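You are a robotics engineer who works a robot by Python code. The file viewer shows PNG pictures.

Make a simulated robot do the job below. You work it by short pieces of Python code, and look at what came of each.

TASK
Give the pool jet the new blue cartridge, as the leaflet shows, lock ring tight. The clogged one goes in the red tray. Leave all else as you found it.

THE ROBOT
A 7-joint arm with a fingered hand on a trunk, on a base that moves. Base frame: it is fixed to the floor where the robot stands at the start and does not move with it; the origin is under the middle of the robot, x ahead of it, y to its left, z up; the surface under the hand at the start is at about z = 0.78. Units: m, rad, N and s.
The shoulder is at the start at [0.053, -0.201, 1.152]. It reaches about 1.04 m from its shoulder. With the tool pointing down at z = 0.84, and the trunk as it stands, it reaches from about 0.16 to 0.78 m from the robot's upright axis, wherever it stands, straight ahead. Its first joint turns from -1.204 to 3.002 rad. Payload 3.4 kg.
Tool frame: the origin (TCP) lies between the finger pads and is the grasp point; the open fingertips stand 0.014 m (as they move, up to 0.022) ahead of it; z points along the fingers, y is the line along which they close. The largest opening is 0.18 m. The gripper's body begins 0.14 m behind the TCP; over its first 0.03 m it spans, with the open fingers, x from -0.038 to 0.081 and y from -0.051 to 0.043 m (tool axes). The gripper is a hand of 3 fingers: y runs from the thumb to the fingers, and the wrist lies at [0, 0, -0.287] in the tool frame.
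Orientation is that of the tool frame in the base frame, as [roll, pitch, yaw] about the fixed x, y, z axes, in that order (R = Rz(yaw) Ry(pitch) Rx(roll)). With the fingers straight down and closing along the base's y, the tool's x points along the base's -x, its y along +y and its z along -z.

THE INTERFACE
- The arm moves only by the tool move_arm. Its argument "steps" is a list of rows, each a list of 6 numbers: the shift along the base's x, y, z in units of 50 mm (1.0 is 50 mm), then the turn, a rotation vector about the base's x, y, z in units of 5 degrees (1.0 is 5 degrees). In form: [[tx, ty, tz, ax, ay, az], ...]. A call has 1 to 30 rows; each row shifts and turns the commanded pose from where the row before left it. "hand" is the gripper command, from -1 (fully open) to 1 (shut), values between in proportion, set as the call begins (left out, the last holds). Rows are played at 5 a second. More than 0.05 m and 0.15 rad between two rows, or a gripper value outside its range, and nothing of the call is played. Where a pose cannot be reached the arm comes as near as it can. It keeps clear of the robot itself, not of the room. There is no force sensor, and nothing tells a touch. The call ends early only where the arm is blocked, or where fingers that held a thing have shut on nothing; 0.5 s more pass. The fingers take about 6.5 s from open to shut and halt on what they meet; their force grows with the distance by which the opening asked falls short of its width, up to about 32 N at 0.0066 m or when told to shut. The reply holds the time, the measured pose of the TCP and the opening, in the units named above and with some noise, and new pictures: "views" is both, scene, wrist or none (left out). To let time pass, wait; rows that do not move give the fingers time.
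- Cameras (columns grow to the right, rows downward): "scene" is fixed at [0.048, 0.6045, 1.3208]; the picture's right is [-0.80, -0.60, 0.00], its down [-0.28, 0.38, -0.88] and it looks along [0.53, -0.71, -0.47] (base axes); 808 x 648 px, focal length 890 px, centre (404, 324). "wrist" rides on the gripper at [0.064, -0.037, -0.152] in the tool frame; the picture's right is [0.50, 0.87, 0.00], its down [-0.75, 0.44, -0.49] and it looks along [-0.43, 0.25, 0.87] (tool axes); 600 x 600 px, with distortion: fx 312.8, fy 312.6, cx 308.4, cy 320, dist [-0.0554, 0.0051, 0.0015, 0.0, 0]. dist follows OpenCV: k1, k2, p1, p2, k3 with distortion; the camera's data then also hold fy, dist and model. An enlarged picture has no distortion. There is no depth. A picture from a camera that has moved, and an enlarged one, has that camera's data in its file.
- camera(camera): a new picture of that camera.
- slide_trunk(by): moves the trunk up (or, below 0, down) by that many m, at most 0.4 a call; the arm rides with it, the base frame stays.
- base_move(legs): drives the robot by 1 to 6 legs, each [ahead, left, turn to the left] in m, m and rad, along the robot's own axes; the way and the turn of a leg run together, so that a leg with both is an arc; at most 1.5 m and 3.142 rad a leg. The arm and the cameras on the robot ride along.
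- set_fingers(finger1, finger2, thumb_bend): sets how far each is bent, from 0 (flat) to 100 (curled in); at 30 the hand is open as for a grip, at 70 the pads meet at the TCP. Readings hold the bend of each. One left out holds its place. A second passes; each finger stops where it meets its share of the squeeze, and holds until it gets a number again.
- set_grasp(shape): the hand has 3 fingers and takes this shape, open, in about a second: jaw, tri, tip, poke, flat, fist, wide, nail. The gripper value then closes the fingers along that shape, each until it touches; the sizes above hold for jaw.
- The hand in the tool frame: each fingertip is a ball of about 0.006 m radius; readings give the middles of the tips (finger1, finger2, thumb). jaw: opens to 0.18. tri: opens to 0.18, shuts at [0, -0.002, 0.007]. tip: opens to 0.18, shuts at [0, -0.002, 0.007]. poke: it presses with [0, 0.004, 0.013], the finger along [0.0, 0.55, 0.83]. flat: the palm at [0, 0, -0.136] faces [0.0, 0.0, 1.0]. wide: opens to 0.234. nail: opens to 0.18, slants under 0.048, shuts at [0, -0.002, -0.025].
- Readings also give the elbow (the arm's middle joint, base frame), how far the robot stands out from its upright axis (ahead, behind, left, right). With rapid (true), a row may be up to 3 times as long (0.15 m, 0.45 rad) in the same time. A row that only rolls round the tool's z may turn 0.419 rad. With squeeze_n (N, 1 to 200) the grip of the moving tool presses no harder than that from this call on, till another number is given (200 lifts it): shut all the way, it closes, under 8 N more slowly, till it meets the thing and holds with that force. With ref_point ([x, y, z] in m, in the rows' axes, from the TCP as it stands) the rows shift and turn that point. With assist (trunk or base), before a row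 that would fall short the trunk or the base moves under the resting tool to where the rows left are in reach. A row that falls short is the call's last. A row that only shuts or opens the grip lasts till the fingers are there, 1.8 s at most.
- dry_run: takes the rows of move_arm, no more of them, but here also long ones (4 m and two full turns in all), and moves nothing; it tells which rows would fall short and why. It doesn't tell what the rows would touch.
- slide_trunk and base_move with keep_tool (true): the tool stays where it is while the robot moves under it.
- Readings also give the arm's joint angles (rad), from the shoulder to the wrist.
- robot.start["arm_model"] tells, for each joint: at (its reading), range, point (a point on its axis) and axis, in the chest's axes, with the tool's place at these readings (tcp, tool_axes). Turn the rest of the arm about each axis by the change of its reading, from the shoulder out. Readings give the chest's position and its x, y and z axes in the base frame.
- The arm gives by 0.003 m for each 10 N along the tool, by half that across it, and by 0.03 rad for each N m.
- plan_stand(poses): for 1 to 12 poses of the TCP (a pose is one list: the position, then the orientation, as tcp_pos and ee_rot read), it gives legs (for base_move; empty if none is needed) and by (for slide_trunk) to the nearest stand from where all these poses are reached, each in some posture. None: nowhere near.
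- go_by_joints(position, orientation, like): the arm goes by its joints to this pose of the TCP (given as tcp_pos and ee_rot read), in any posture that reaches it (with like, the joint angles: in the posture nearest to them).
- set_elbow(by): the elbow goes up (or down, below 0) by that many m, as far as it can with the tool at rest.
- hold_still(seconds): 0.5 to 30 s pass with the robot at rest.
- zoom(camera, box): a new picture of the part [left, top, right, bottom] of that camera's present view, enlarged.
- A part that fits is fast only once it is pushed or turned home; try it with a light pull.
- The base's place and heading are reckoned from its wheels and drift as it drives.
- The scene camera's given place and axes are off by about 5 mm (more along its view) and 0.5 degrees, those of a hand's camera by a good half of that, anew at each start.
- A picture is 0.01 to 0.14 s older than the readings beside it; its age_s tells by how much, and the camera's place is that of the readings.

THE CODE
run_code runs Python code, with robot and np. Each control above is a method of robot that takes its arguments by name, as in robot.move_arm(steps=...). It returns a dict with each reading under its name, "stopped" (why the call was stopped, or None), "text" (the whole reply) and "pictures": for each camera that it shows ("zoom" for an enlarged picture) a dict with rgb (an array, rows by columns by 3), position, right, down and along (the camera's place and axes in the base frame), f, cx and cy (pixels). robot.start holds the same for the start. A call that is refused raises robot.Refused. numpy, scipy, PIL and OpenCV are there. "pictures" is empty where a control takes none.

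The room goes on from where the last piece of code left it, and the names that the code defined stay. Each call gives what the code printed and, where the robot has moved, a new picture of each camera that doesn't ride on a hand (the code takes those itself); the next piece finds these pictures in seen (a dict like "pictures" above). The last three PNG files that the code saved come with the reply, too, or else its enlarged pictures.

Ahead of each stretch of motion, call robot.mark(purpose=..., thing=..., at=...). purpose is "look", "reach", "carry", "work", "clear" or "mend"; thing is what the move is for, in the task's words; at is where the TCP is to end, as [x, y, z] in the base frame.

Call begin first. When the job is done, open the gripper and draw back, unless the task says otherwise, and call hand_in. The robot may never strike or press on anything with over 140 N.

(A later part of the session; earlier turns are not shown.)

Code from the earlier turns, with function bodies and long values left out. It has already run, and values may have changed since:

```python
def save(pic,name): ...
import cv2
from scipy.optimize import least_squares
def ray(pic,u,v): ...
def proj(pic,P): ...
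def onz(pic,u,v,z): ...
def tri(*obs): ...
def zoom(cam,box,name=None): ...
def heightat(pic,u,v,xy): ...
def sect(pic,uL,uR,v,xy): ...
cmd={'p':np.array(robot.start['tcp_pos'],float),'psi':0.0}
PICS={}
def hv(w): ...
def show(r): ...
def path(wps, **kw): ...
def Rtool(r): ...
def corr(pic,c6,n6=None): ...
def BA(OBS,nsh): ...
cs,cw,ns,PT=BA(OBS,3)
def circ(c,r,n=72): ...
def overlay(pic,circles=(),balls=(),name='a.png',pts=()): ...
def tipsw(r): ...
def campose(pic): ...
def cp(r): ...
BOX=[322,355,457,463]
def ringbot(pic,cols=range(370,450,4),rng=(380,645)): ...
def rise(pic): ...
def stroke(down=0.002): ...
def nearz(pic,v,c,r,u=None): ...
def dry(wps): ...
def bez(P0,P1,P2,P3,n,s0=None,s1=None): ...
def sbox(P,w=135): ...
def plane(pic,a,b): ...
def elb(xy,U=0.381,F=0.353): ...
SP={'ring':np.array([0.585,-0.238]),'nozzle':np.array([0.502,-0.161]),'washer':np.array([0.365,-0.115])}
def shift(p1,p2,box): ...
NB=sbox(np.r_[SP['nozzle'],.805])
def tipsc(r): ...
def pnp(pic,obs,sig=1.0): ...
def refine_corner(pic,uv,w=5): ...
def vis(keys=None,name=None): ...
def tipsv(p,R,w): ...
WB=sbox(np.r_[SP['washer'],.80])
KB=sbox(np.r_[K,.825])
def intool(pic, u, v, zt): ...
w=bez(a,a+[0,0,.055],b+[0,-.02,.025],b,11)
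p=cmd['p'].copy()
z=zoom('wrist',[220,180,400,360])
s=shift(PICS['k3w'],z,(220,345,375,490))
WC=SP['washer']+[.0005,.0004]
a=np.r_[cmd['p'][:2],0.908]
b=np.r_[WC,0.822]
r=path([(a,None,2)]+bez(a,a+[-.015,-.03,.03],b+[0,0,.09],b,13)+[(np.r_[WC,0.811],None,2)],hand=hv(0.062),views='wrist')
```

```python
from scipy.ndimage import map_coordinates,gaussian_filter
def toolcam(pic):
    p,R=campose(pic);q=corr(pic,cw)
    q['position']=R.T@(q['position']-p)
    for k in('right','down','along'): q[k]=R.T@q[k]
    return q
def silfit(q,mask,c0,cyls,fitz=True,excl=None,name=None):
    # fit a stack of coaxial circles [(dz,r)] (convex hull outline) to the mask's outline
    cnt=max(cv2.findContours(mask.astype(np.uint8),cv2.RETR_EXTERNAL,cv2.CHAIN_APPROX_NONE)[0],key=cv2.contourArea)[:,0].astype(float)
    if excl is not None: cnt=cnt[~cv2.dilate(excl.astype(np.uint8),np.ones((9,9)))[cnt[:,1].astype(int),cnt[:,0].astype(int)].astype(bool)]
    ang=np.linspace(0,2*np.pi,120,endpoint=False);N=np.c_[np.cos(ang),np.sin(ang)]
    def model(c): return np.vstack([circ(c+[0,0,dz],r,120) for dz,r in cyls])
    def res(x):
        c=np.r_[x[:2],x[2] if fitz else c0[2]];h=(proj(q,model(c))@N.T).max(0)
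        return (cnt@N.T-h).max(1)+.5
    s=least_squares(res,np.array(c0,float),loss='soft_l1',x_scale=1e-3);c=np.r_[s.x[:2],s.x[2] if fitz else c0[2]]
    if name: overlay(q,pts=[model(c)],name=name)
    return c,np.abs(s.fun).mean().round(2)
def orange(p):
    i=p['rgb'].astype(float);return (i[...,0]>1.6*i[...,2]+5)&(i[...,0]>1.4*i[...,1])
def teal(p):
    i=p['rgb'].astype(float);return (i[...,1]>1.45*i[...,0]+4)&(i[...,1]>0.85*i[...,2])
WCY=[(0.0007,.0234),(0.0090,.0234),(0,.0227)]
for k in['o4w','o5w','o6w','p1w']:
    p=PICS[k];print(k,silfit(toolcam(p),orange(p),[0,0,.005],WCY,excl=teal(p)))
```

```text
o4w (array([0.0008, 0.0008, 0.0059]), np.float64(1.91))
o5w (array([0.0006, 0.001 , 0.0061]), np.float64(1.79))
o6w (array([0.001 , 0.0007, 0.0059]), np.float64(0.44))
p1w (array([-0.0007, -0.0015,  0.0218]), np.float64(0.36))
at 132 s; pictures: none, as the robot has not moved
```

```python
r=path([(cmd['p']+[-.0004,.0028,-.0146],None,4)],hand=hv(0.054),views='wrist');cp(r)
p=zoom('wrist',[220,200,400,380]);c,e=silfit(toolcam(p),orange(p),[0,0,.005],WCY,excl=teal(p));print(c,e)
d=campose(p)[1]@(c-[.0007,.0009,.0058]);print(d);assert np.abs(d).max()<0.003
r=path([(cmd['p']+d,None,1),(None,None,3)],hand=1.0,squeeze_n=10,views='wrist');cp(r)
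p=PICS['p2w']=zoom('wrist',[220,200,400,380]);c,e=silfit(toolcam(p),orange(p),[0,0,.005],WCY,excl=teal(p));print(c,e)
PICS['p2s']=zoom('scene',WB,'a.png')
assert 0.040<r['gripper_width']<0.048 and c[2]<0.0075
robot.mark(purpose='carry',thing='orange washer',at=[0.4635,0.0785,0.883])
a=cmd['p']+[0,0,0.025];b=np.r_[0.4622,0.0790,0.916]
r=path([(cmd['p']+[0,0,.006],None,1),(a,None,2)]+bez(a,a+[0,0,.09],b+[-.015,-.03,.035],b,14)+[(b-[0,0,.009],None,2)],views='wrist');cp(r)
pv,Rv,qv=vis()
PICS['p3s']=zoom('scene',BOX,'b.png');p=PICS['p3w']=zoom('wrist',[220,200,400,380],'c.png')
c,e=silfit(toolcam(p),orange(p),[0,0,.005],WCY,excl=teal(p));print(c,e,'washer top in base',pv+Rv@c)
```

```text
t 133.3 stop None tcp [0.3671, -0.1128, 0.7951] rot [3.14, -0.001, -0.4] w 0.0537
   cmd [ 0.3651 -0.1118  0.7964] psi -3.54 yawcmd -0.398 q [1.843, 0.775, -1.962, 2.206, -1.648, 1.283, 0.25]
   tips [[0.0274, 0.0165, 0.0064], [-0.0286, 0.0158, 0.0081], [0.0002, -0.0332, 0.0071]] bend [58.0, 58.0, 58.0]
   camtcp [ 0.3665 -0.1125  0.797 ] err [ 0.0014 -0.0007  0.0006] zaxis [-0.0007 -0.0016 -1.    ] yaw -0.3972
[0.0006 0.0029 0.0074] 0.37
[-0.0009 -0.0018 -0.0016]
t 134.4 stop None tcp [0.3674, -0.1159, 0.7944] rot [3.14, -0.001, -0.398] w 0.0409
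   cmd [ 0.3642 -0.1136  0.7948] psi -3.54 yawcmd -0.398 q [1.843, 0.782, -1.963, 2.21, -1.649, 1.283, 0.246]
   tips [[0.0236, 0.0141, 0.0069], [-0.0222, 0.0133, 0.0073], [-0.0001, -0.0258, 0.0071]] bend [61.0, 61.0, 61.0]
   camtcp [ 0.3657 -0.1149  0.7951] err [ 0.0015 -0.0012  0.0004] zaxis [-0.0017 -0.0009 -1.    ] yaw -0.3991
[0.0006 0.0014 0.0071] 2.05
t 138.6 stop None tcp [0.4647, 0.0783, 0.9056] rot [-3.142, -0.002, -0.398] w 0.0409
   cmd [0.4622 0.079  0.907 ] psi -3.54 yawcmd -0.398 q [1.951, 0.26, -1.791, 1.672, -1.328, 1.403, 0.19]
   tips [[0.0236, 0.0141, 0.0069], [-0.0222, 0.0133, 0.0073], [-0.0001, -0.0258, 0.0071]] bend [61.0, 61.0, 61.0]
   camtcp [0.4644 0.0792 0.9063] err [ 0.0022  0.0002 -0.0007] zaxis [ 0.0003 -0.0014 -1.    ] yaw -0.3969
A C D L2 L4 L3    vis tcp [0.4632 0.0789 0.9062] vs cmd [ 0.001  -0.0001 -0.0008] z [ 0.0001 -0.0022 -1.    ] res 1.75
[0.0005 0.0015 0.0075] 1.92 washer top in base [0.4631 0.0773 0.8987]
at 139 s; pictures: scene, a.png, b.png, c.png
```

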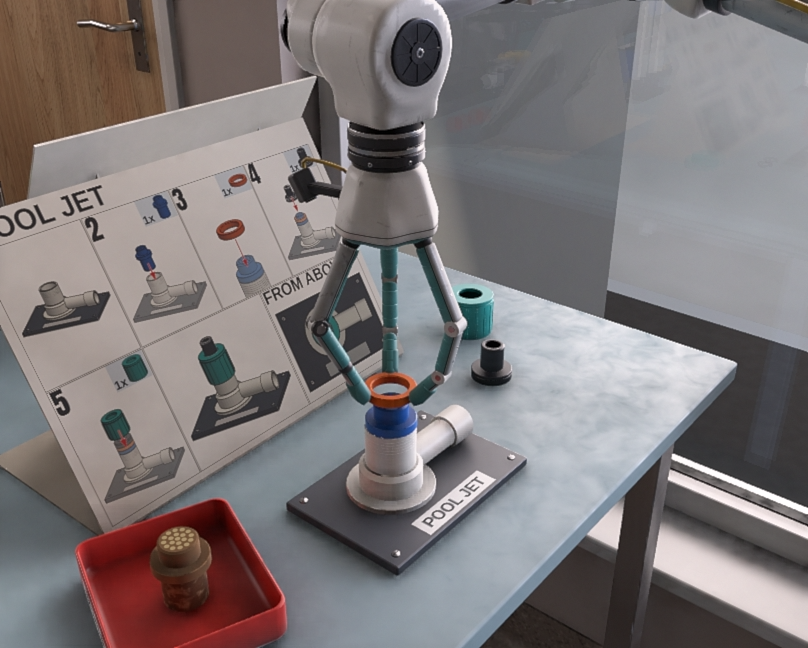

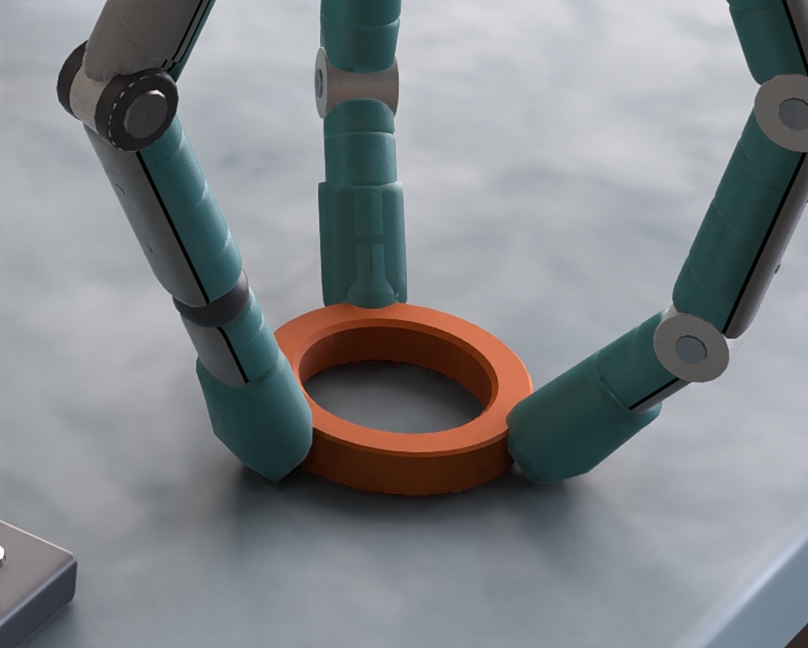

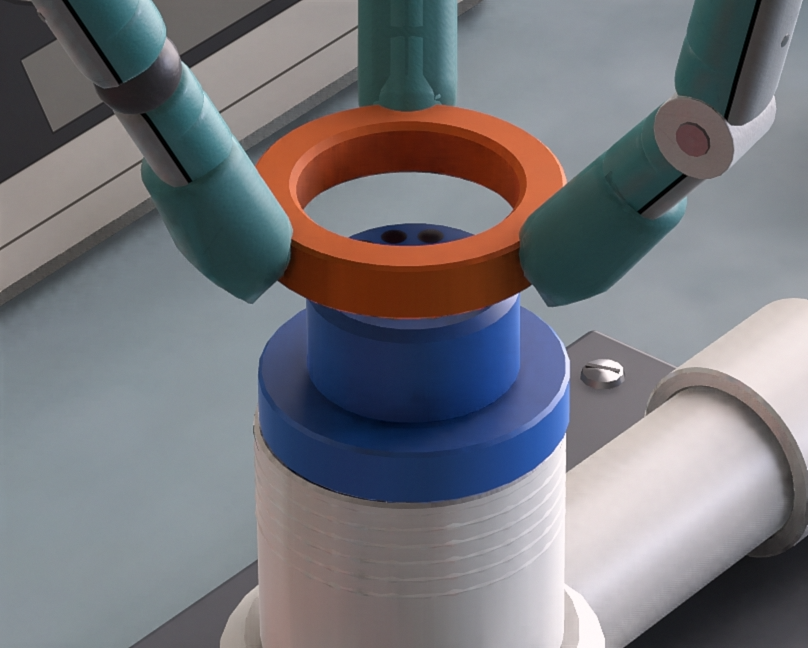

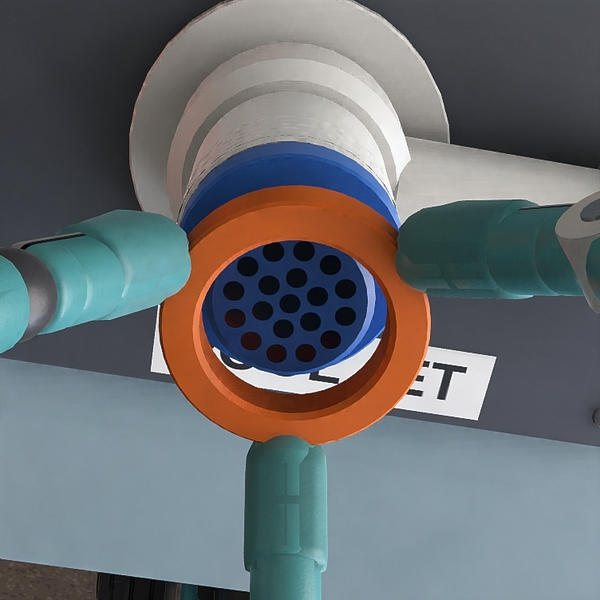

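```python
p=cmd['p'].copy();xy=p[:2]+[-.0012,.0006]
r=path([(np.r_[xy,0.904],None,2),(np.r_[xy,0.889],None,5),(np.r_[xy,0.8842],None,2)],views='wrist');cp(r)
pv,Rv,qv=vis()
PICS['p4s']=zoom('scene',BOX,'b.png');p=PICS['p4w']=zoom('wrist',[220,200,400,380],'c.png')
PICS['nozs']=zoom('scene',NB,'a.png')
```

```text
t 140.9 stop None tcp [0.4624, 0.0791, 0.884] rot [-3.142, -0.001, -0.398] w 0.0409
   cmd [0.461  0.0796 0.8842] psi -3.54 yawcmd -0.398 q [1.922, 0.257, -1.81, 1.681, -1.36, 1.375, 0.204]
   tips [[0.0236, 0.0141, 0.0069], [-0.0222, 0.0133, 0.0073], [-0.0001, -0.0258, 0.0071]] bend [61.0, 61.0, 61.0]
   camtcp [0.461  0.0795 0.8837] err [-0.     -0.0001 -0.0005] zaxis [-0.0026 -0.0011 -1.    ] yaw -0.3993
A C D L2 L4 L3 L1    vis tcp [0.4618 0.0788 0.884 ] vs cmd [ 0.0008 -0.0008 -0.0002] z [-0.0018 -0.0017 -1.    ] res 1.26
at 141 s; pictures: scene, b.png, c.png, a.png
```

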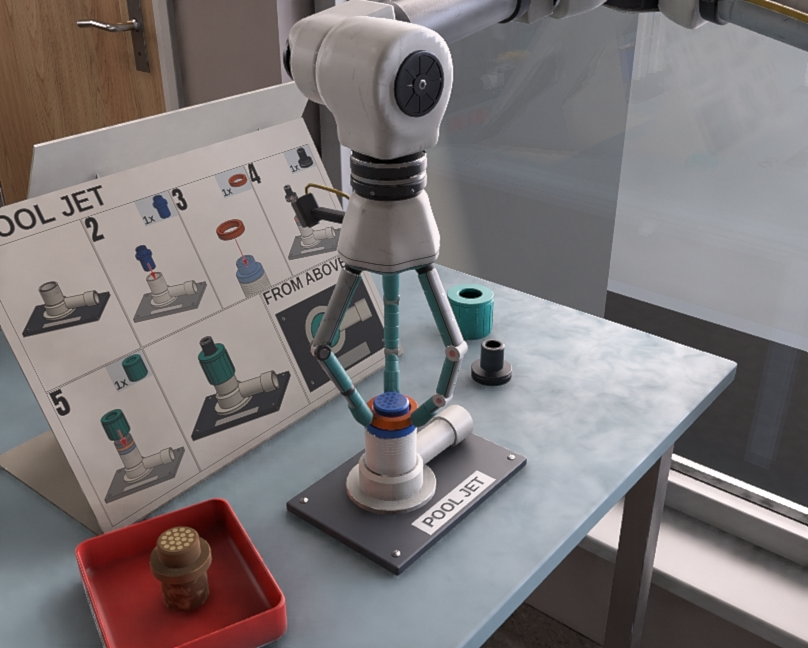

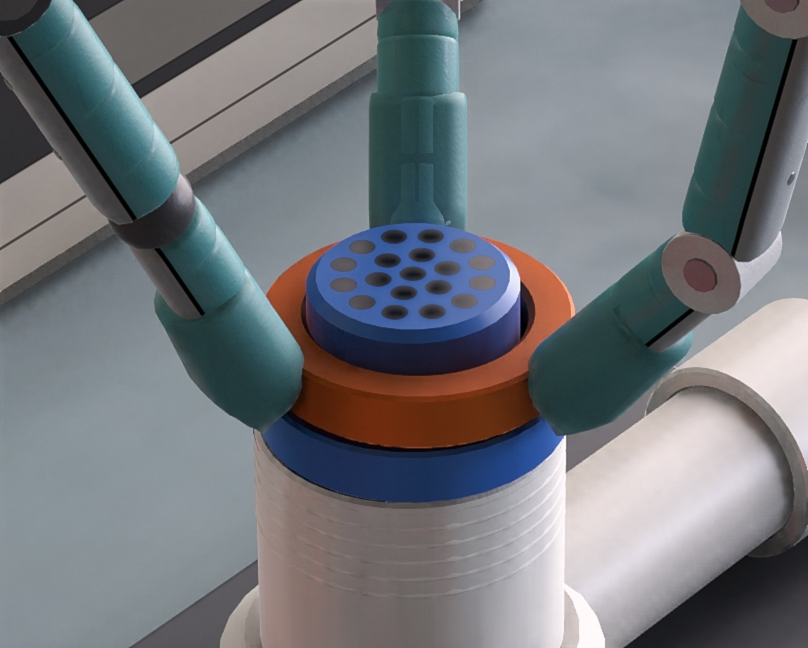

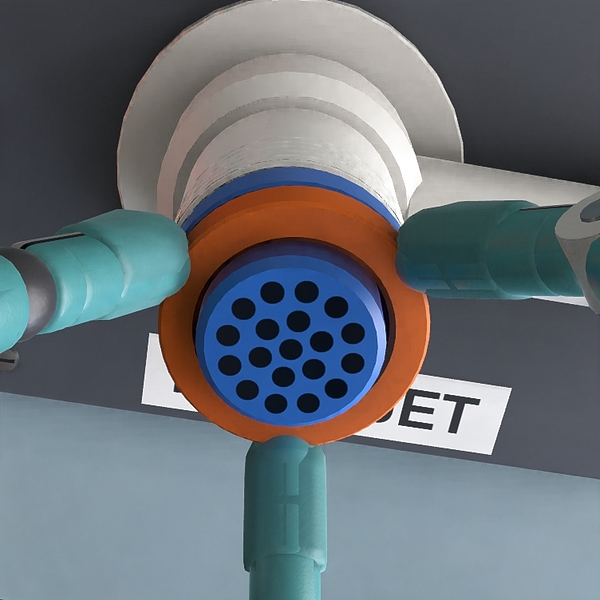

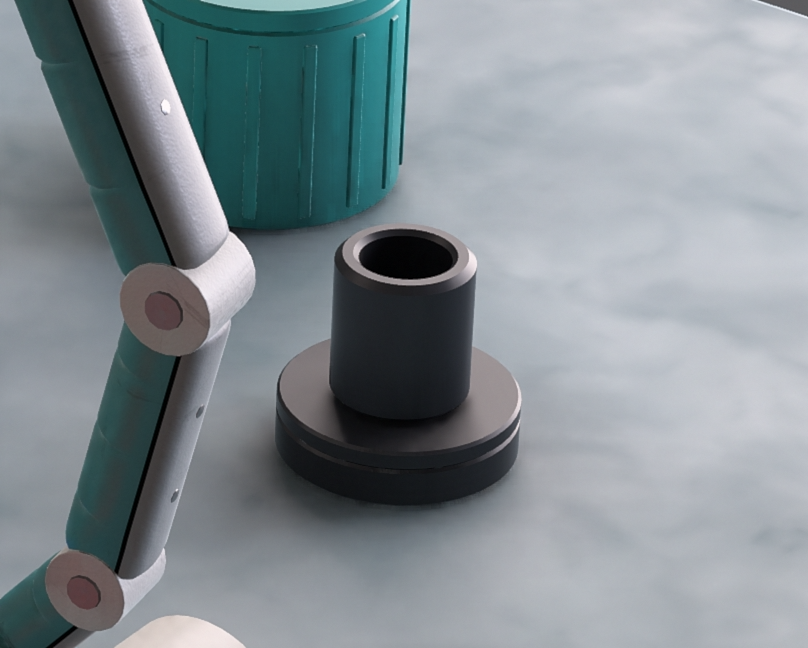

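```python
r=path([(cmd['p']+[.0007,.0009,-.0006],None,1)],views='wrist');cp(r)
robot.mark(purpose='clear',thing='orange washer',at=[0.4635,0.0785,0.91])
r=path([(None,None,1)],hand=hv(0.058),views='wrist');cp(r)
robot.mark(purpose='reach',thing='nozzle',at=[0.502,-0.161,0.814])
NC=SP['nozzle']+[0,.0008]
a=np.r_[cmd['p'][:2],0.908];b=np.r_[NC,0.845]
r=path([(a,None,3)]+bez(a,a+[.005,-.04,.03],b+[0,0,.07],b,13)+[(np.r_[NC,0.83],None,2)],views='wrist');cp(r);print(r['elbow'])
PICS['m1s']=zoom('scene',NB,'b.png');PICS['m1w']=zoom('wrist',[220,200,400,380],'c.png');PICS['stack5']=zoom('scene',BOX,'a.png')
```

```text
t 141.5 stop None tcp [0.4649, 0.0803, 0.8839] rot [-3.142, -0.001, -0.4] w 0.0409
   cmd [0.4617 0.0805 0.8836] psi -3.54 yawcmd -0.398 q [1.922, 0.253, -1.81, 1.676, -1.36, 1.377, 0.202]
   tips [[0.0236, 0.0141, 0.0069], [-0.0222, 0.0133, 0.0073], [-0.0001, -0.0258, 0.0071]] bend [61.0, 61.0, 61.0]
   camtcp [0.4627 0.0812 0.8841] err [0.001  0.0007 0.0005] zaxis [-0.0008 -0.0016 -1.    ] yaw -0.3993
t 142.7 stop None tcp [0.4646, 0.0808, 0.8839] rot [-3.142, -0.002, -0.398] w 0.0575
   cmd [0.4617 0.0805 0.8836] psi -3.54 yawcmd -0.398 q [1.922, 0.251, -1.808, 1.676, -1.36, 1.377, 0.204]
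   tips [[0.0296, 0.0181, 0.0071], [-0.031, 0.0169, 0.0073], [0.0005, -0.0351, 0.0068]] bend [57.0, 57.0, 57.0]
   camtcp [0.4625 0.0817 0.8841] err [0.0008 0.0012 0.0005] zaxis [-0.0006 -0.0015 -1.    ] yaw -0.3989
t 146.8 stop None tcp [0.5027, -0.1617, 0.8287] rot [-3.142, -0.002, -0.398] w 0.0575
   cmd [ 0.502  -0.1602  0.83  ] psi -3.54 yawcmd -0.398 q [1.864, 0.824, -1.901, 1.831, -1.506, 1.353, -0.194]
   tips [[0.0296, 0.0181, 0.0071], [-0.031, 0.0169, 0.0073], [0.0005, -0.0351, 0.0068]] bend [57.0, 57.0, 57.0]
   camtcp [ 0.5042 -0.1612  0.8299] err [ 0.0022 -0.001  -0.0001] zaxis [ 0.0004 -0.0014 -1.    ] yaw -0.3985
[0.3322, -0.4615, 1.1949]
at 147 s; pictures: scene, b.png, c.png, a.png
```

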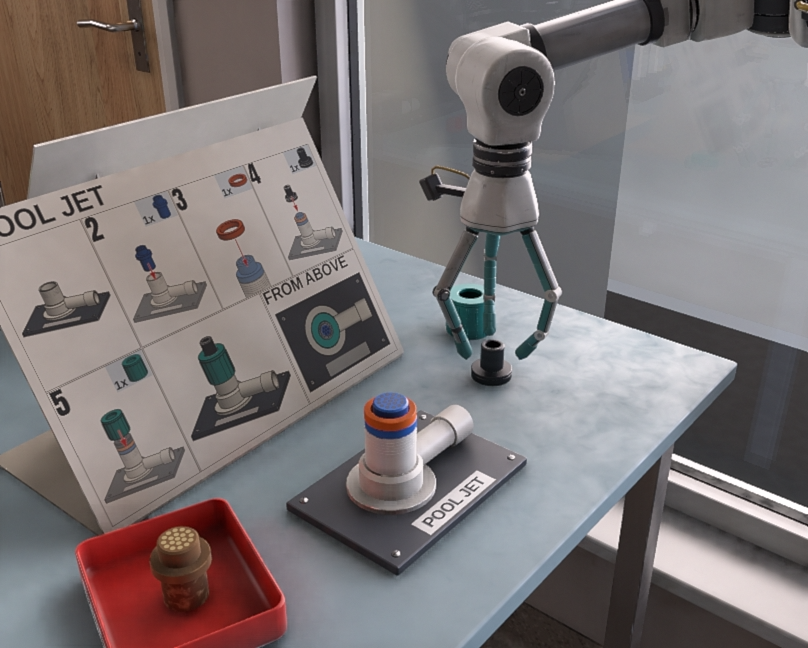

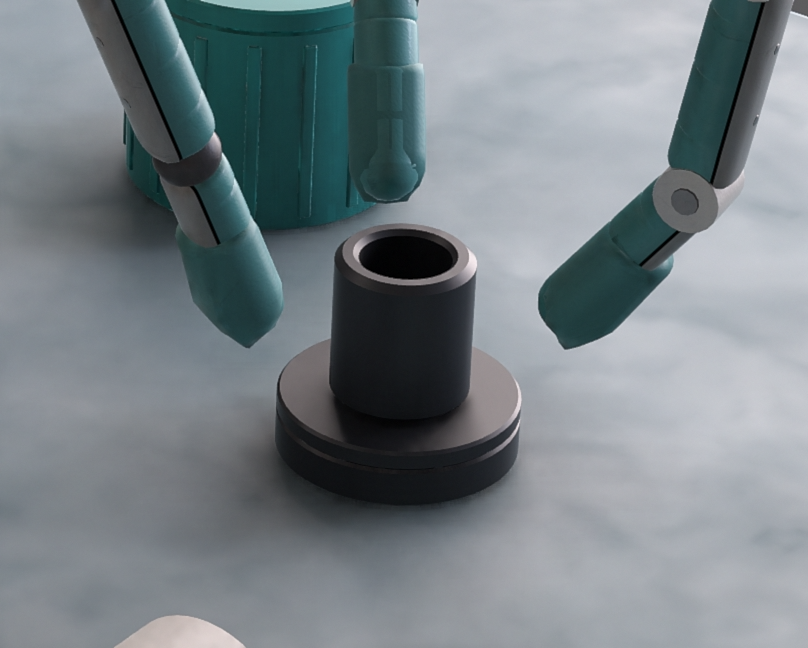

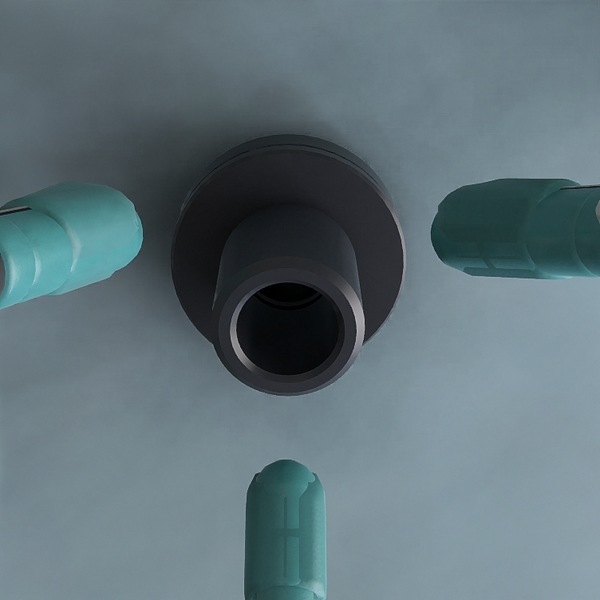

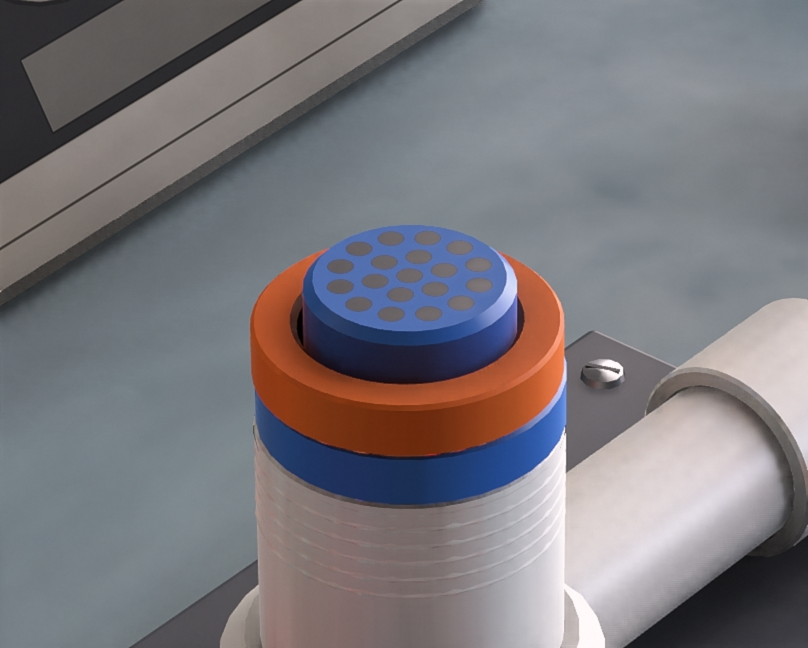

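```python
t=intool(PICS['m1w'],290,330,0.008);t0=intool(PICS['n5w'],282,371,-0.0088);print(t,t0)
d=campose(PICS['m1w'])[1]@(t-[.0005,.0008,-.0085]);print(d);assert np.abs(d[:2]).max()<.003
r=path([(cmd['p']+d,None,4)],hand=hv(0.036),views='wrist');cp(r)
r=path([(None,None,1)],hand=1.0,squeeze_n=12,views='wrist');cp(r);NG=cmd['p'].copy()
PICS['m2s']=zoom('scene',NB,'a.png');PICS['m2w']=zoom('wrist',[220,200,400,380])
assert 0.019<r['gripper_width']<0.028
robot.mark(purpose='carry',thing='nozzle',at=[0.4635,0.0785,0.911])
a=cmd['p']+[0,0,0.025];b=np.r_[0.4622,0.0800,0.936]
r=path([(cmd['p']+[0,0,.006],None,1),(a,None,2)]+bez(a,a+[0,0,.08],b+[.005,-.04,.035],b,14)+[(b-[0,0,.011],None,2)],views='wrist');cp(r)
pv,Rv,qv=vis()
PICS['m3s']=zoom('scene',[310,335,475,467],'b.png');PICS['m3w']=zoom('wrist',[220,200,400,380],'c.png')
```

```text
[0.0005 0.0007 0.008 ] [ 0.0006 -0.0007 -0.0088]
[ 0.      0.     -0.0165]
t 148.2 stop None tcp [0.5029, -0.1599, 0.8134] rot [-3.142, -0.001, -0.398] w 0.0355
   cmd [ 0.502  -0.1602  0.8135] psi -3.54 yawcmd -0.398 q [1.84, 0.822, -1.909, 1.826, -1.529, 1.332, -0.19]
   tips [[0.0206, 0.0115, 0.0062], [-0.0208, 0.0121, 0.0069], [-0.0004, -0.0234, 0.0072]] bend [62.0, 62.0, 62.0]
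   camtcp [ 0.5024 -0.16    0.8145] err [0.0004 0.0002 0.001 ] zaxis [-0.0006 -0.0015 -1.    ] yaw -0.4003
t 149.5 stop None tcp [0.503, -0.1599, 0.8134] rot [-3.142, -0.002, -0.398] w 0.0234
   cmd [ 0.502  -0.1602  0.8135] psi -3.54 yawcmd -0.398 q [1.84, 0.822, -1.909, 1.826, -1.529, 1.332, -0.19]
   tips [[0.0137, 0.0086, 0.0073], [-0.0149, 0.0091, 0.0066], [0.0007, -0.0164, 0.006]] bend [65.0, 65.0, 65.0]
   camtcp [ 0.5026 -0.1599  0.8145] err [0.0006 0.0003 0.001 ] zaxis [-0.0004 -0.0012 -1.    ] yaw -0.4003
t 153.7 stop None tcp [0.465, 0.0817, 0.9247] rot [3.14, -0.001, -0.4] w 0.0235
   cmd [0.4622 0.08   0.925 ] psi -3.54 yawcmd -0.398 q [1.97, 0.257, -1.775, 1.66, -1.304, 1.426, 0.182]
   tips [[0.0154, 0.0081, 0.0074], [-0.0142, 0.0087, 0.0064], [-0.0001, -0.0167, 0.0064]] bend [65.0, 66.0, 65.0]
   camtcp [0.4646 0.0818 0.9251] err [0.0024 0.0018 0.0001] zaxis [-0.0023 -0.0013 -1.    ] yaw -0.3984
A C D L4 L3    vis tcp [0.4638 0.0809 0.9252] vs cmd [0.0016 0.0009 0.0002] z [-0.0025 -0.002  -1.    ] res 0.89
at 154 s; pictures: scene, a.png, b.png, c.png
```

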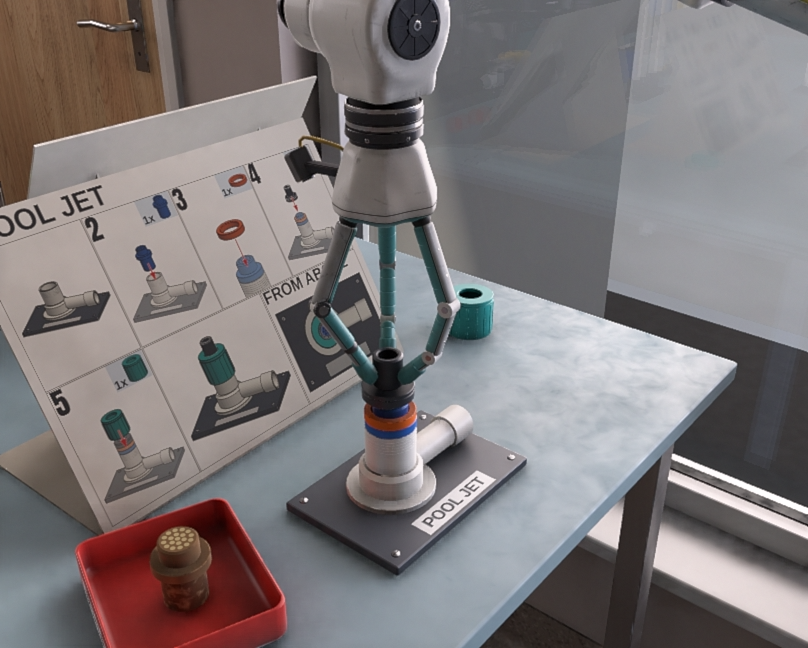

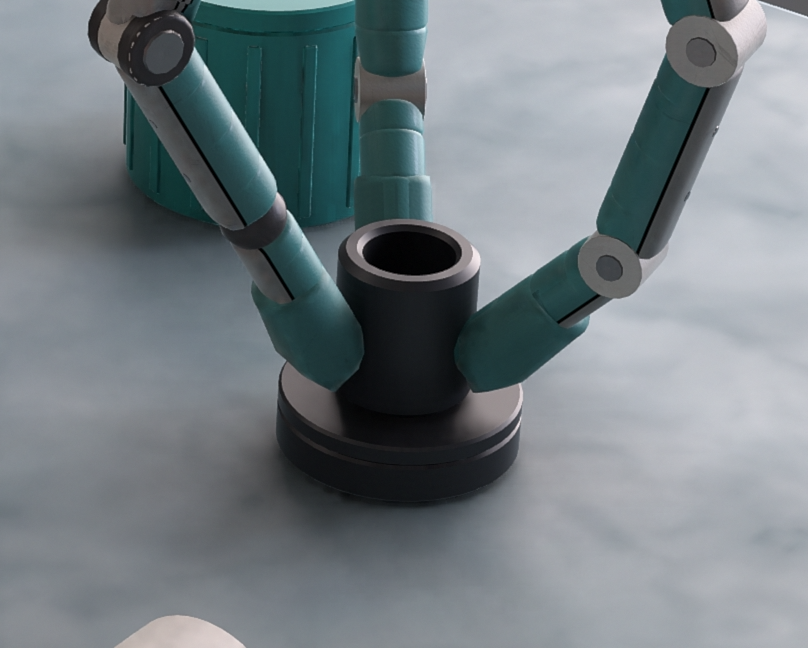

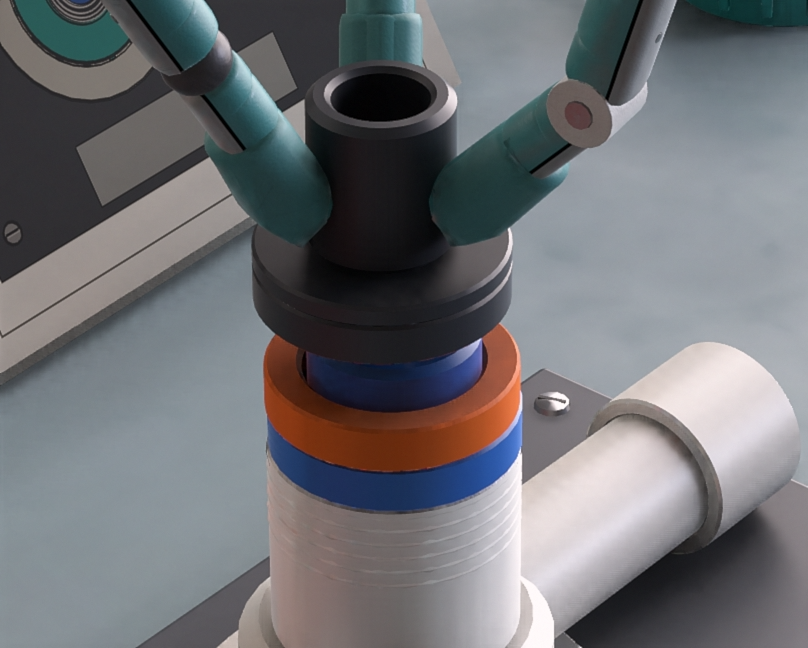

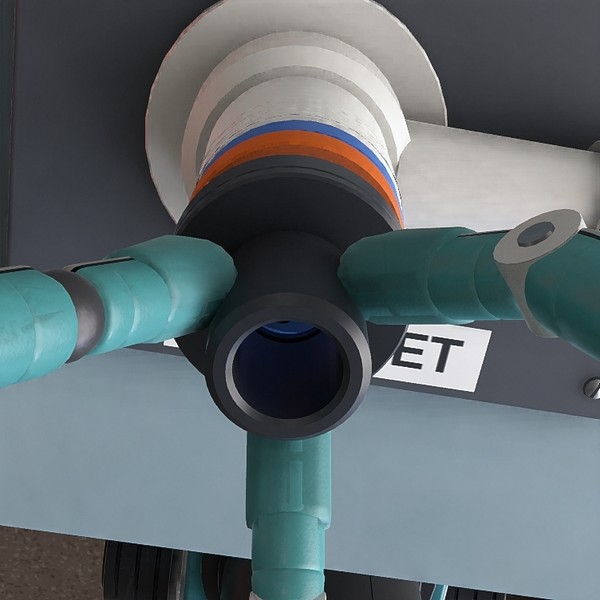

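```python
p=cmd['p'].copy();xy=p[:2]+[-.0009,-.0016]
r=path([(np.r_[xy,0.922],None,2),(np.r_[xy,0.9098],None,5)],views='wrist');cp(r)
pv,Rv,qv=vis()
PICS['m4s']=zoom('scene',BOX,'b.png');PICS['m4w']=zoom('wrist',[220,200,400,380],'c.png')
```

```text
t 155.9 stop None tcp [0.4649, 0.0771, 0.9098] rot [-3.142, -0.002, -0.398] w 0.0235
   cmd [0.4613 0.0784 0.9098] psi -3.54 yawcmd -0.398 q [1.951, 0.265, -1.787, 1.676, -1.326, 1.407, 0.19]
   tips [[0.0154, 0.0081, 0.0074], [-0.0142, 0.0087, 0.0064], [-0.0001, -0.0167, 0.0064]] bend [65.0, 66.0, 65.0]
   camtcp [0.4623 0.0765 0.912 ] err [ 0.001  -0.0019  0.0022] zaxis [-0.0005 -0.0009 -1.    ] yaw -0.3978
A C D L2 L4 L3    vis tcp [0.4624 0.0775 0.9109] vs cmd [ 0.0011 -0.0009  0.0011] z [ 0.0001 -0.0008 -1.    ] res 1.12
at 156 s; pictures: scene, b.png, c.png
```

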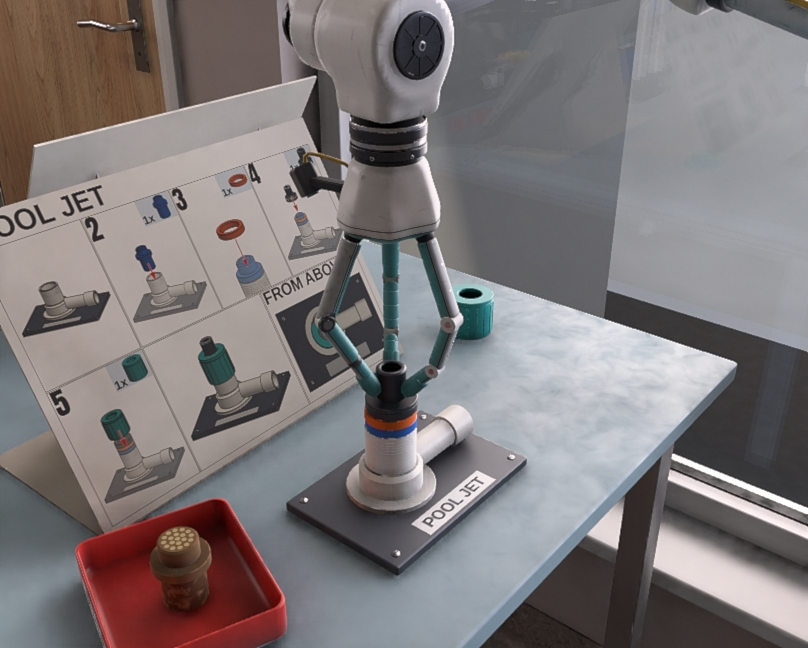

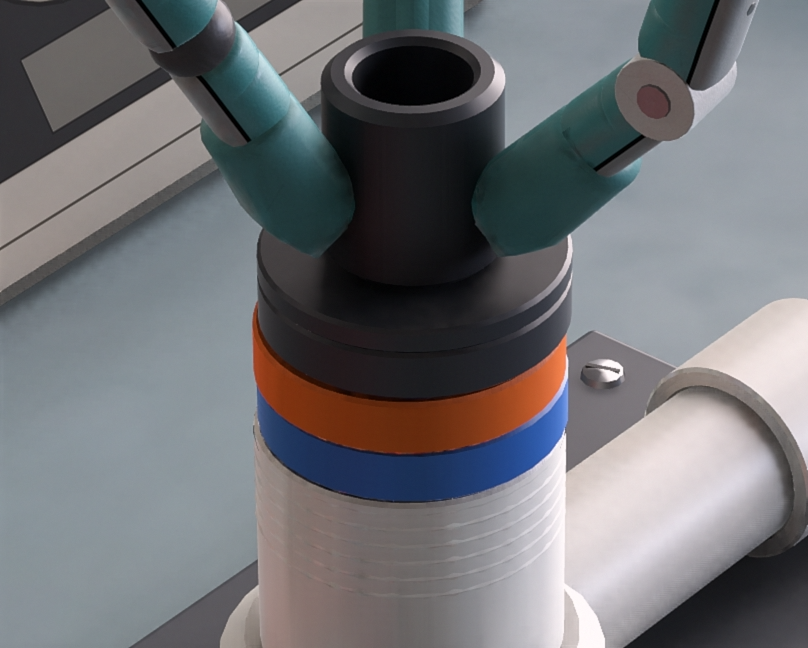

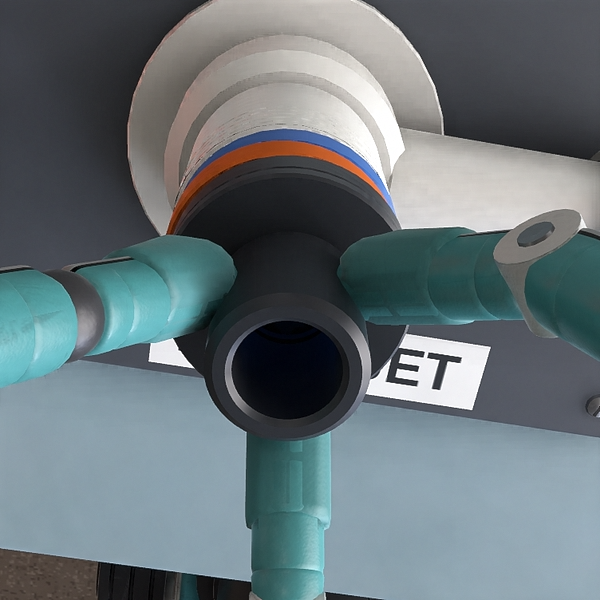

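```python
robot.mark(purpose='clear',thing='nozzle',at=[0.4635,0.0785,0.945])
r=path([(cmd['p']+[.0003,.0006,-.0003],None,1),(None,None,2)],hand=hv(0.078),views='wrist');cp(r)
robot.mark(purpose='reach',thing='lock ring',at=[0.586,-0.238,0.818])
RC=SP['ring']+[.0003,0]
a=np.r_[cmd['p'][:2],0.944];b=np.r_[RC,0.868]
w=bez(a,a+[.01,-.06,.03],b+[-.005,0,.07],b,16,cmd['psi'],-2.0);print([elb(P[:2])[1].round(3) for P,_,_ in w][-5:])
r=path([(a,None,3)]+w+[(np.r_[RC,0.845],None,2)],views='wrist');cp(r);print(r['elbow'],r['stands out'])
RB=sbox(np.r_[SP['ring'],.81])
PICS['r1s']=zoom('scene',RB,'b.png');PICS['r1w']=zoom('wrist',[200,200,420,420],'c.png');PICS['stack6']=zoom('scene',BOX,'a.png')
```

```text
t 157.9 stop None tcp [0.4632, 0.0786, 0.9084] rot [-3.142, -0.002, -0.398] w 0.0769
   cmd [0.4616 0.079  0.9095] psi -3.54 yawcmd -0.398 q [1.95, 0.262, -1.789, 1.674, -1.328, 1.405, 0.192]
   tips [[0.0383, 0.0215, 0.0068], [-0.0398, 0.0225, 0.0071], [0.0002, -0.0448, 0.0068]] bend [53.0, 53.0, 53.0]
   camtcp [0.4631 0.0797 0.9097] err [0.0015 0.0007 0.0002] zaxis [-0.0006 -0.0001 -1.    ] yaw -0.3982
[np.float64(-0.461), np.float64(-0.466), np.float64(-0.469), np.float64(-0.471), np.float64(-0.471)]
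t 162.8 stop None tcp [0.5866, -0.2397, 0.8424] rot [3.14, -0.004, 1.143] w 0.077
   cmd [ 0.5853 -0.238   0.845 ] psi -2.0 yawcmd 1.142 q [1.796, 0.878, -1.787, 1.543, -1.499, 1.44, -2.061]
   tips [[0.0383, 0.0215, 0.0068], [-0.0398, 0.0225, 0.0071], [0.0002, -0.0448, 0.0068]] bend [53.0, 53.0, 53.0]
   camtcp [ 0.5878 -0.2394  0.8443] err [ 0.0025 -0.0014 -0.0007] zaxis [ 0.0047  0.0037 -1.    ] yaw 1.1426
[0.3227, -0.4793, 1.1748] [0.676, 0.255, 0.238, 0.56]
at 163 s; pictures: scene, b.png, c.png, a.png
```

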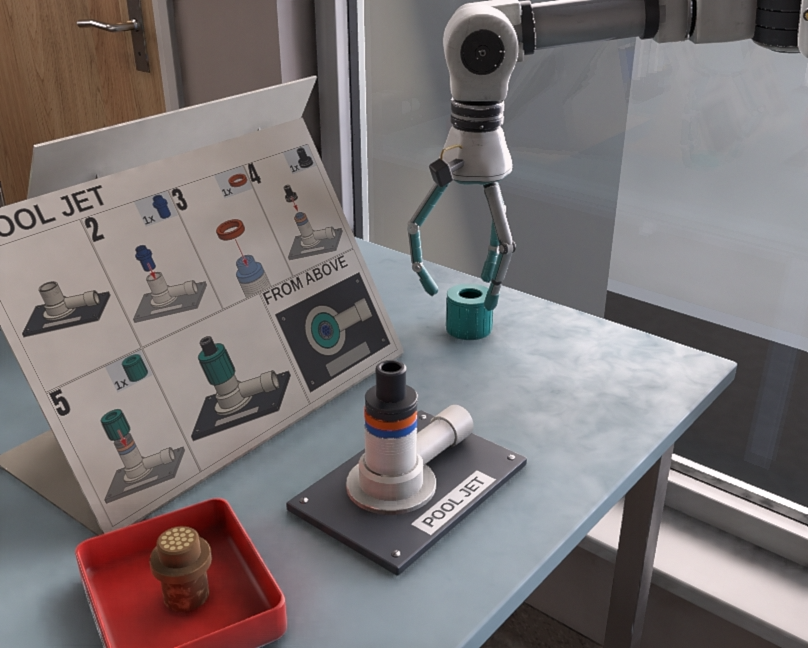

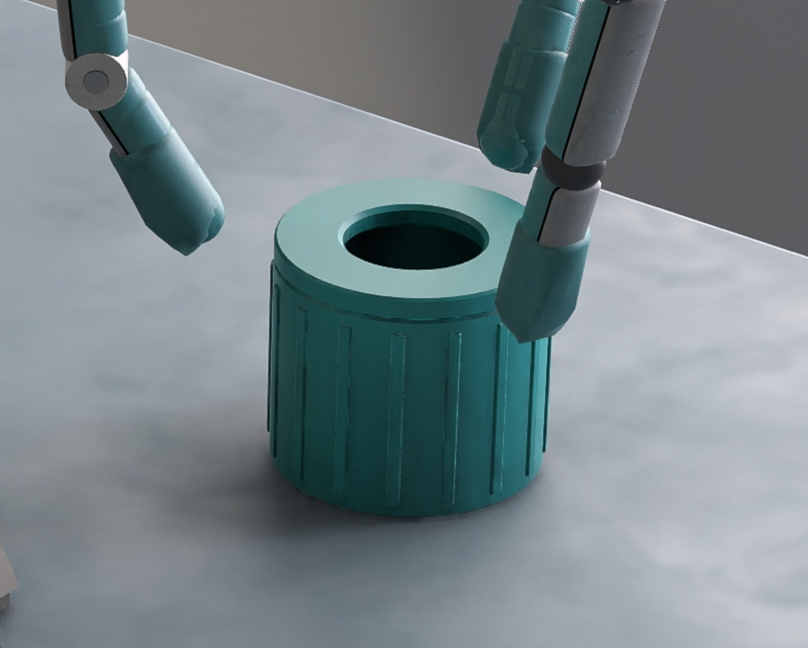

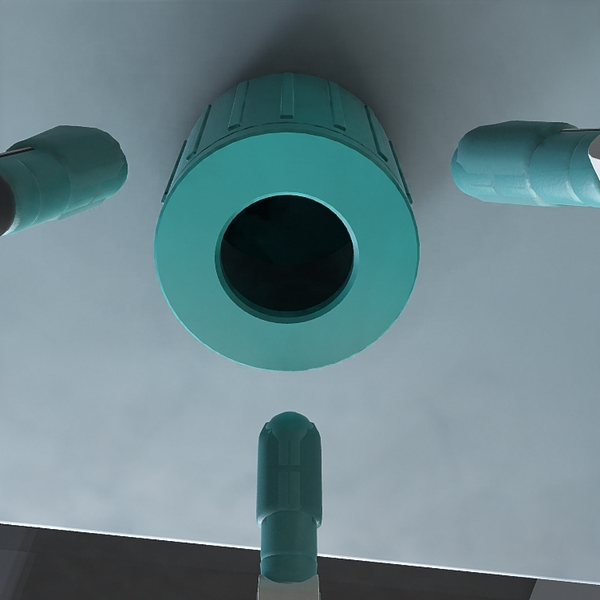

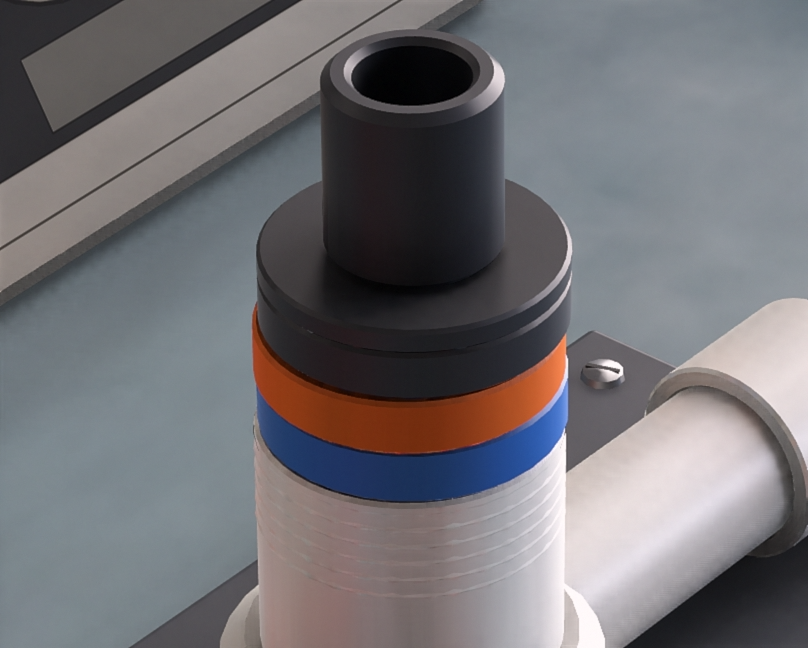

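```python
RCY=[(0.001,.0289),(0.049,.0289),(0,.028)]
def teal2(p):
    i=p['rgb'].astype(float);return (i[...,1]>1.33*i[...,0]+2)&(i[...,1]>0.93*i[...,2])
t=intool(PICS['r1w'],287,259,0.0135);t0=intool(PICS['h2w'],294,320,-0.0135);print(t,t0,intool(PICS['h3w'],287,318,-0.0135))
d=campose(PICS['r1w'])[1]@(t-[.0004,.0010,-.0135]);print(d);assert np.abs(d[:2]).max()<.003
r=path([(cmd['p']+d,None,4)],hand=hv(0.068),views='wrist');cp(r)
r=path([(None,None,1)],hand=1.0,squeeze_n=25,views='wrist');cp(r);RG=cmd['p'].copy()
PICS['r2s']=zoom('scene',RB,'a.png');PICS['r2w']=zoom('wrist',[200,200,420,420])
assert 0.048<r['gripper_width']<0.059
robot.mark(purpose='carry',thing='lock ring',at=[0.4635,0.0785,0.892])
a=cmd['p']+[0,0,0.025];b=np.r_[0.4618,0.0785,0.972]
w=bez(a,a+[-.025,0,.12],b+[.005,-.05,.035],b,17,cmd['psi'],-0.48)
print([(P.round(3).tolist(),round(s,2),elb(P[:2])[1].round(3)) for P,s,_ in w])
r=path([(cmd['p']+[0,0,.006],None,1),(a,None,2)]+w+[(b-[0,0,.008],None,1)],views='wrist');cp(r)
PICS['r3s']=zoom('scene',[280,290,500,466],'b.png');PICS['r3w']=zoom('wrist',[200,180,420,400],'c.png')
```

```text
[ 0.     -0.0002  0.0135] [ 0.0005  0.0014 -0.0135] [ 0.0002  0.     -0.0135]
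[-0.0011  0.0002 -0.027 ]
t 164.7 stop None tcp [0.5847, -0.2385, 0.8157] rot [-3.141, -0.003, 1.143] w 0.0672
   cmd [ 0.5842 -0.2378  0.818 ] psi -2.0 yawcmd 1.142 q [1.752, 0.873, -1.794, 1.539, -1.524, 1.398, -2.056]
   tips [[0.0344, 0.0208, 0.0069], [-0.0346, 0.0215, 0.0082], [-0.0001, -0.0394, 0.0077]] bend [55.0, 55.0, 55.0]
   camtcp [ 0.5848 -0.2387  0.8162] err [ 0.0007 -0.0009 -0.0018] zaxis [ 0.0008  0.0028 -1.    ] yaw 1.1429
t 166.1 stop None tcp [0.5851, -0.2379, 0.8154] rot [-3.141, -0.003, 1.143] w 0.05
   cmd [ 0.5842 -0.2378  0.818 ] psi -2.0 yawcmd 1.142 q [1.754, 0.871, -1.794, 1.539, -1.524, 1.4, -2.054]
   tips [[0.0269, 0.0168, 0.0067], [-0.0272, 0.0189, 0.0083], [0.0004, -0.029, 0.0061]] bend [59.0, 58.0, 59.0]
   camtcp [ 0.5862 -0.2382  0.8159] err [ 0.002  -0.0004 -0.0021] zaxis [ 0.0023  0.0022 -1.    ] yaw 1.1419
[([0.579, -0.235, 0.863], -1.91, np.float64(-0.473)), ([0.573, -0.227, 0.882], -1.82, np.float64(-0.473)), ([0.565, -0.216, 0.899], -1.73, np.float64(-0.47)), ([0.557, -0.2, 0.915], -1.64, np.float64(-0.466)), ([0.549, -0.181, 0.929], -1.55, np.float64(-0.46)), ([0.539, -0.159, 0.942], -1.46, np.float64(-0.451)), ([0.53, -0.136, 0.952], -1.37, np.float64(-0.439)), ([0.52, -0.111, 0.962], -1.28, np.float64(-0.426)), ([0.511, -0.085, 0.969], -1.2, np.float64(-0.41)), ([0.502, -0.06, 0.975], -1.11, np.float64(-0.392)), ([0.493, -0.034, 0.98], -1.02, np.float64(-0.373)), ([0.485, -0.009, 0.982], -0.93, np.float64(-0.353)), ([0.478, 0.014, 0.984], -0.84, np.float64(-0.333)), ([0.472, 0.034, 0.983], -0.75, np.float64(-0.314)), ([0.467, 0.053, 0.981], -0.66, np.float64(-0.297)), ([0.464, 0.068, 0.977], -0.57, np.float64(-0.283)), ([0.462, 0.078, 0.972], -0.48, np.float64(-0.273))]
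t 170.7 stop None tcp [0.4639, 0.079, 0.964] rot [3.141, -0.004, 2.664] w 0.0504
   cmd [0.4618 0.0785 0.964 ] psi -0.48 yawcmd 2.662 q [1.906, 0.272, -1.592, 1.641, -1.353, 1.595, -2.862]
   tips [[0.0272, 0.0162, 0.0068], [-0.0266, 0.0169, 0.007], [0.0004, -0.029, 0.0061]] bend [59.0, 59.0, 59.0]
   camtcp [0.4637 0.0799 0.9644] err [0.0019 0.0014 0.0004] zaxis [-0.0017  0.0032 -1.    ] yaw 2.6613
at 171 s; pictures: scene, a.png, b.png, c.png
```

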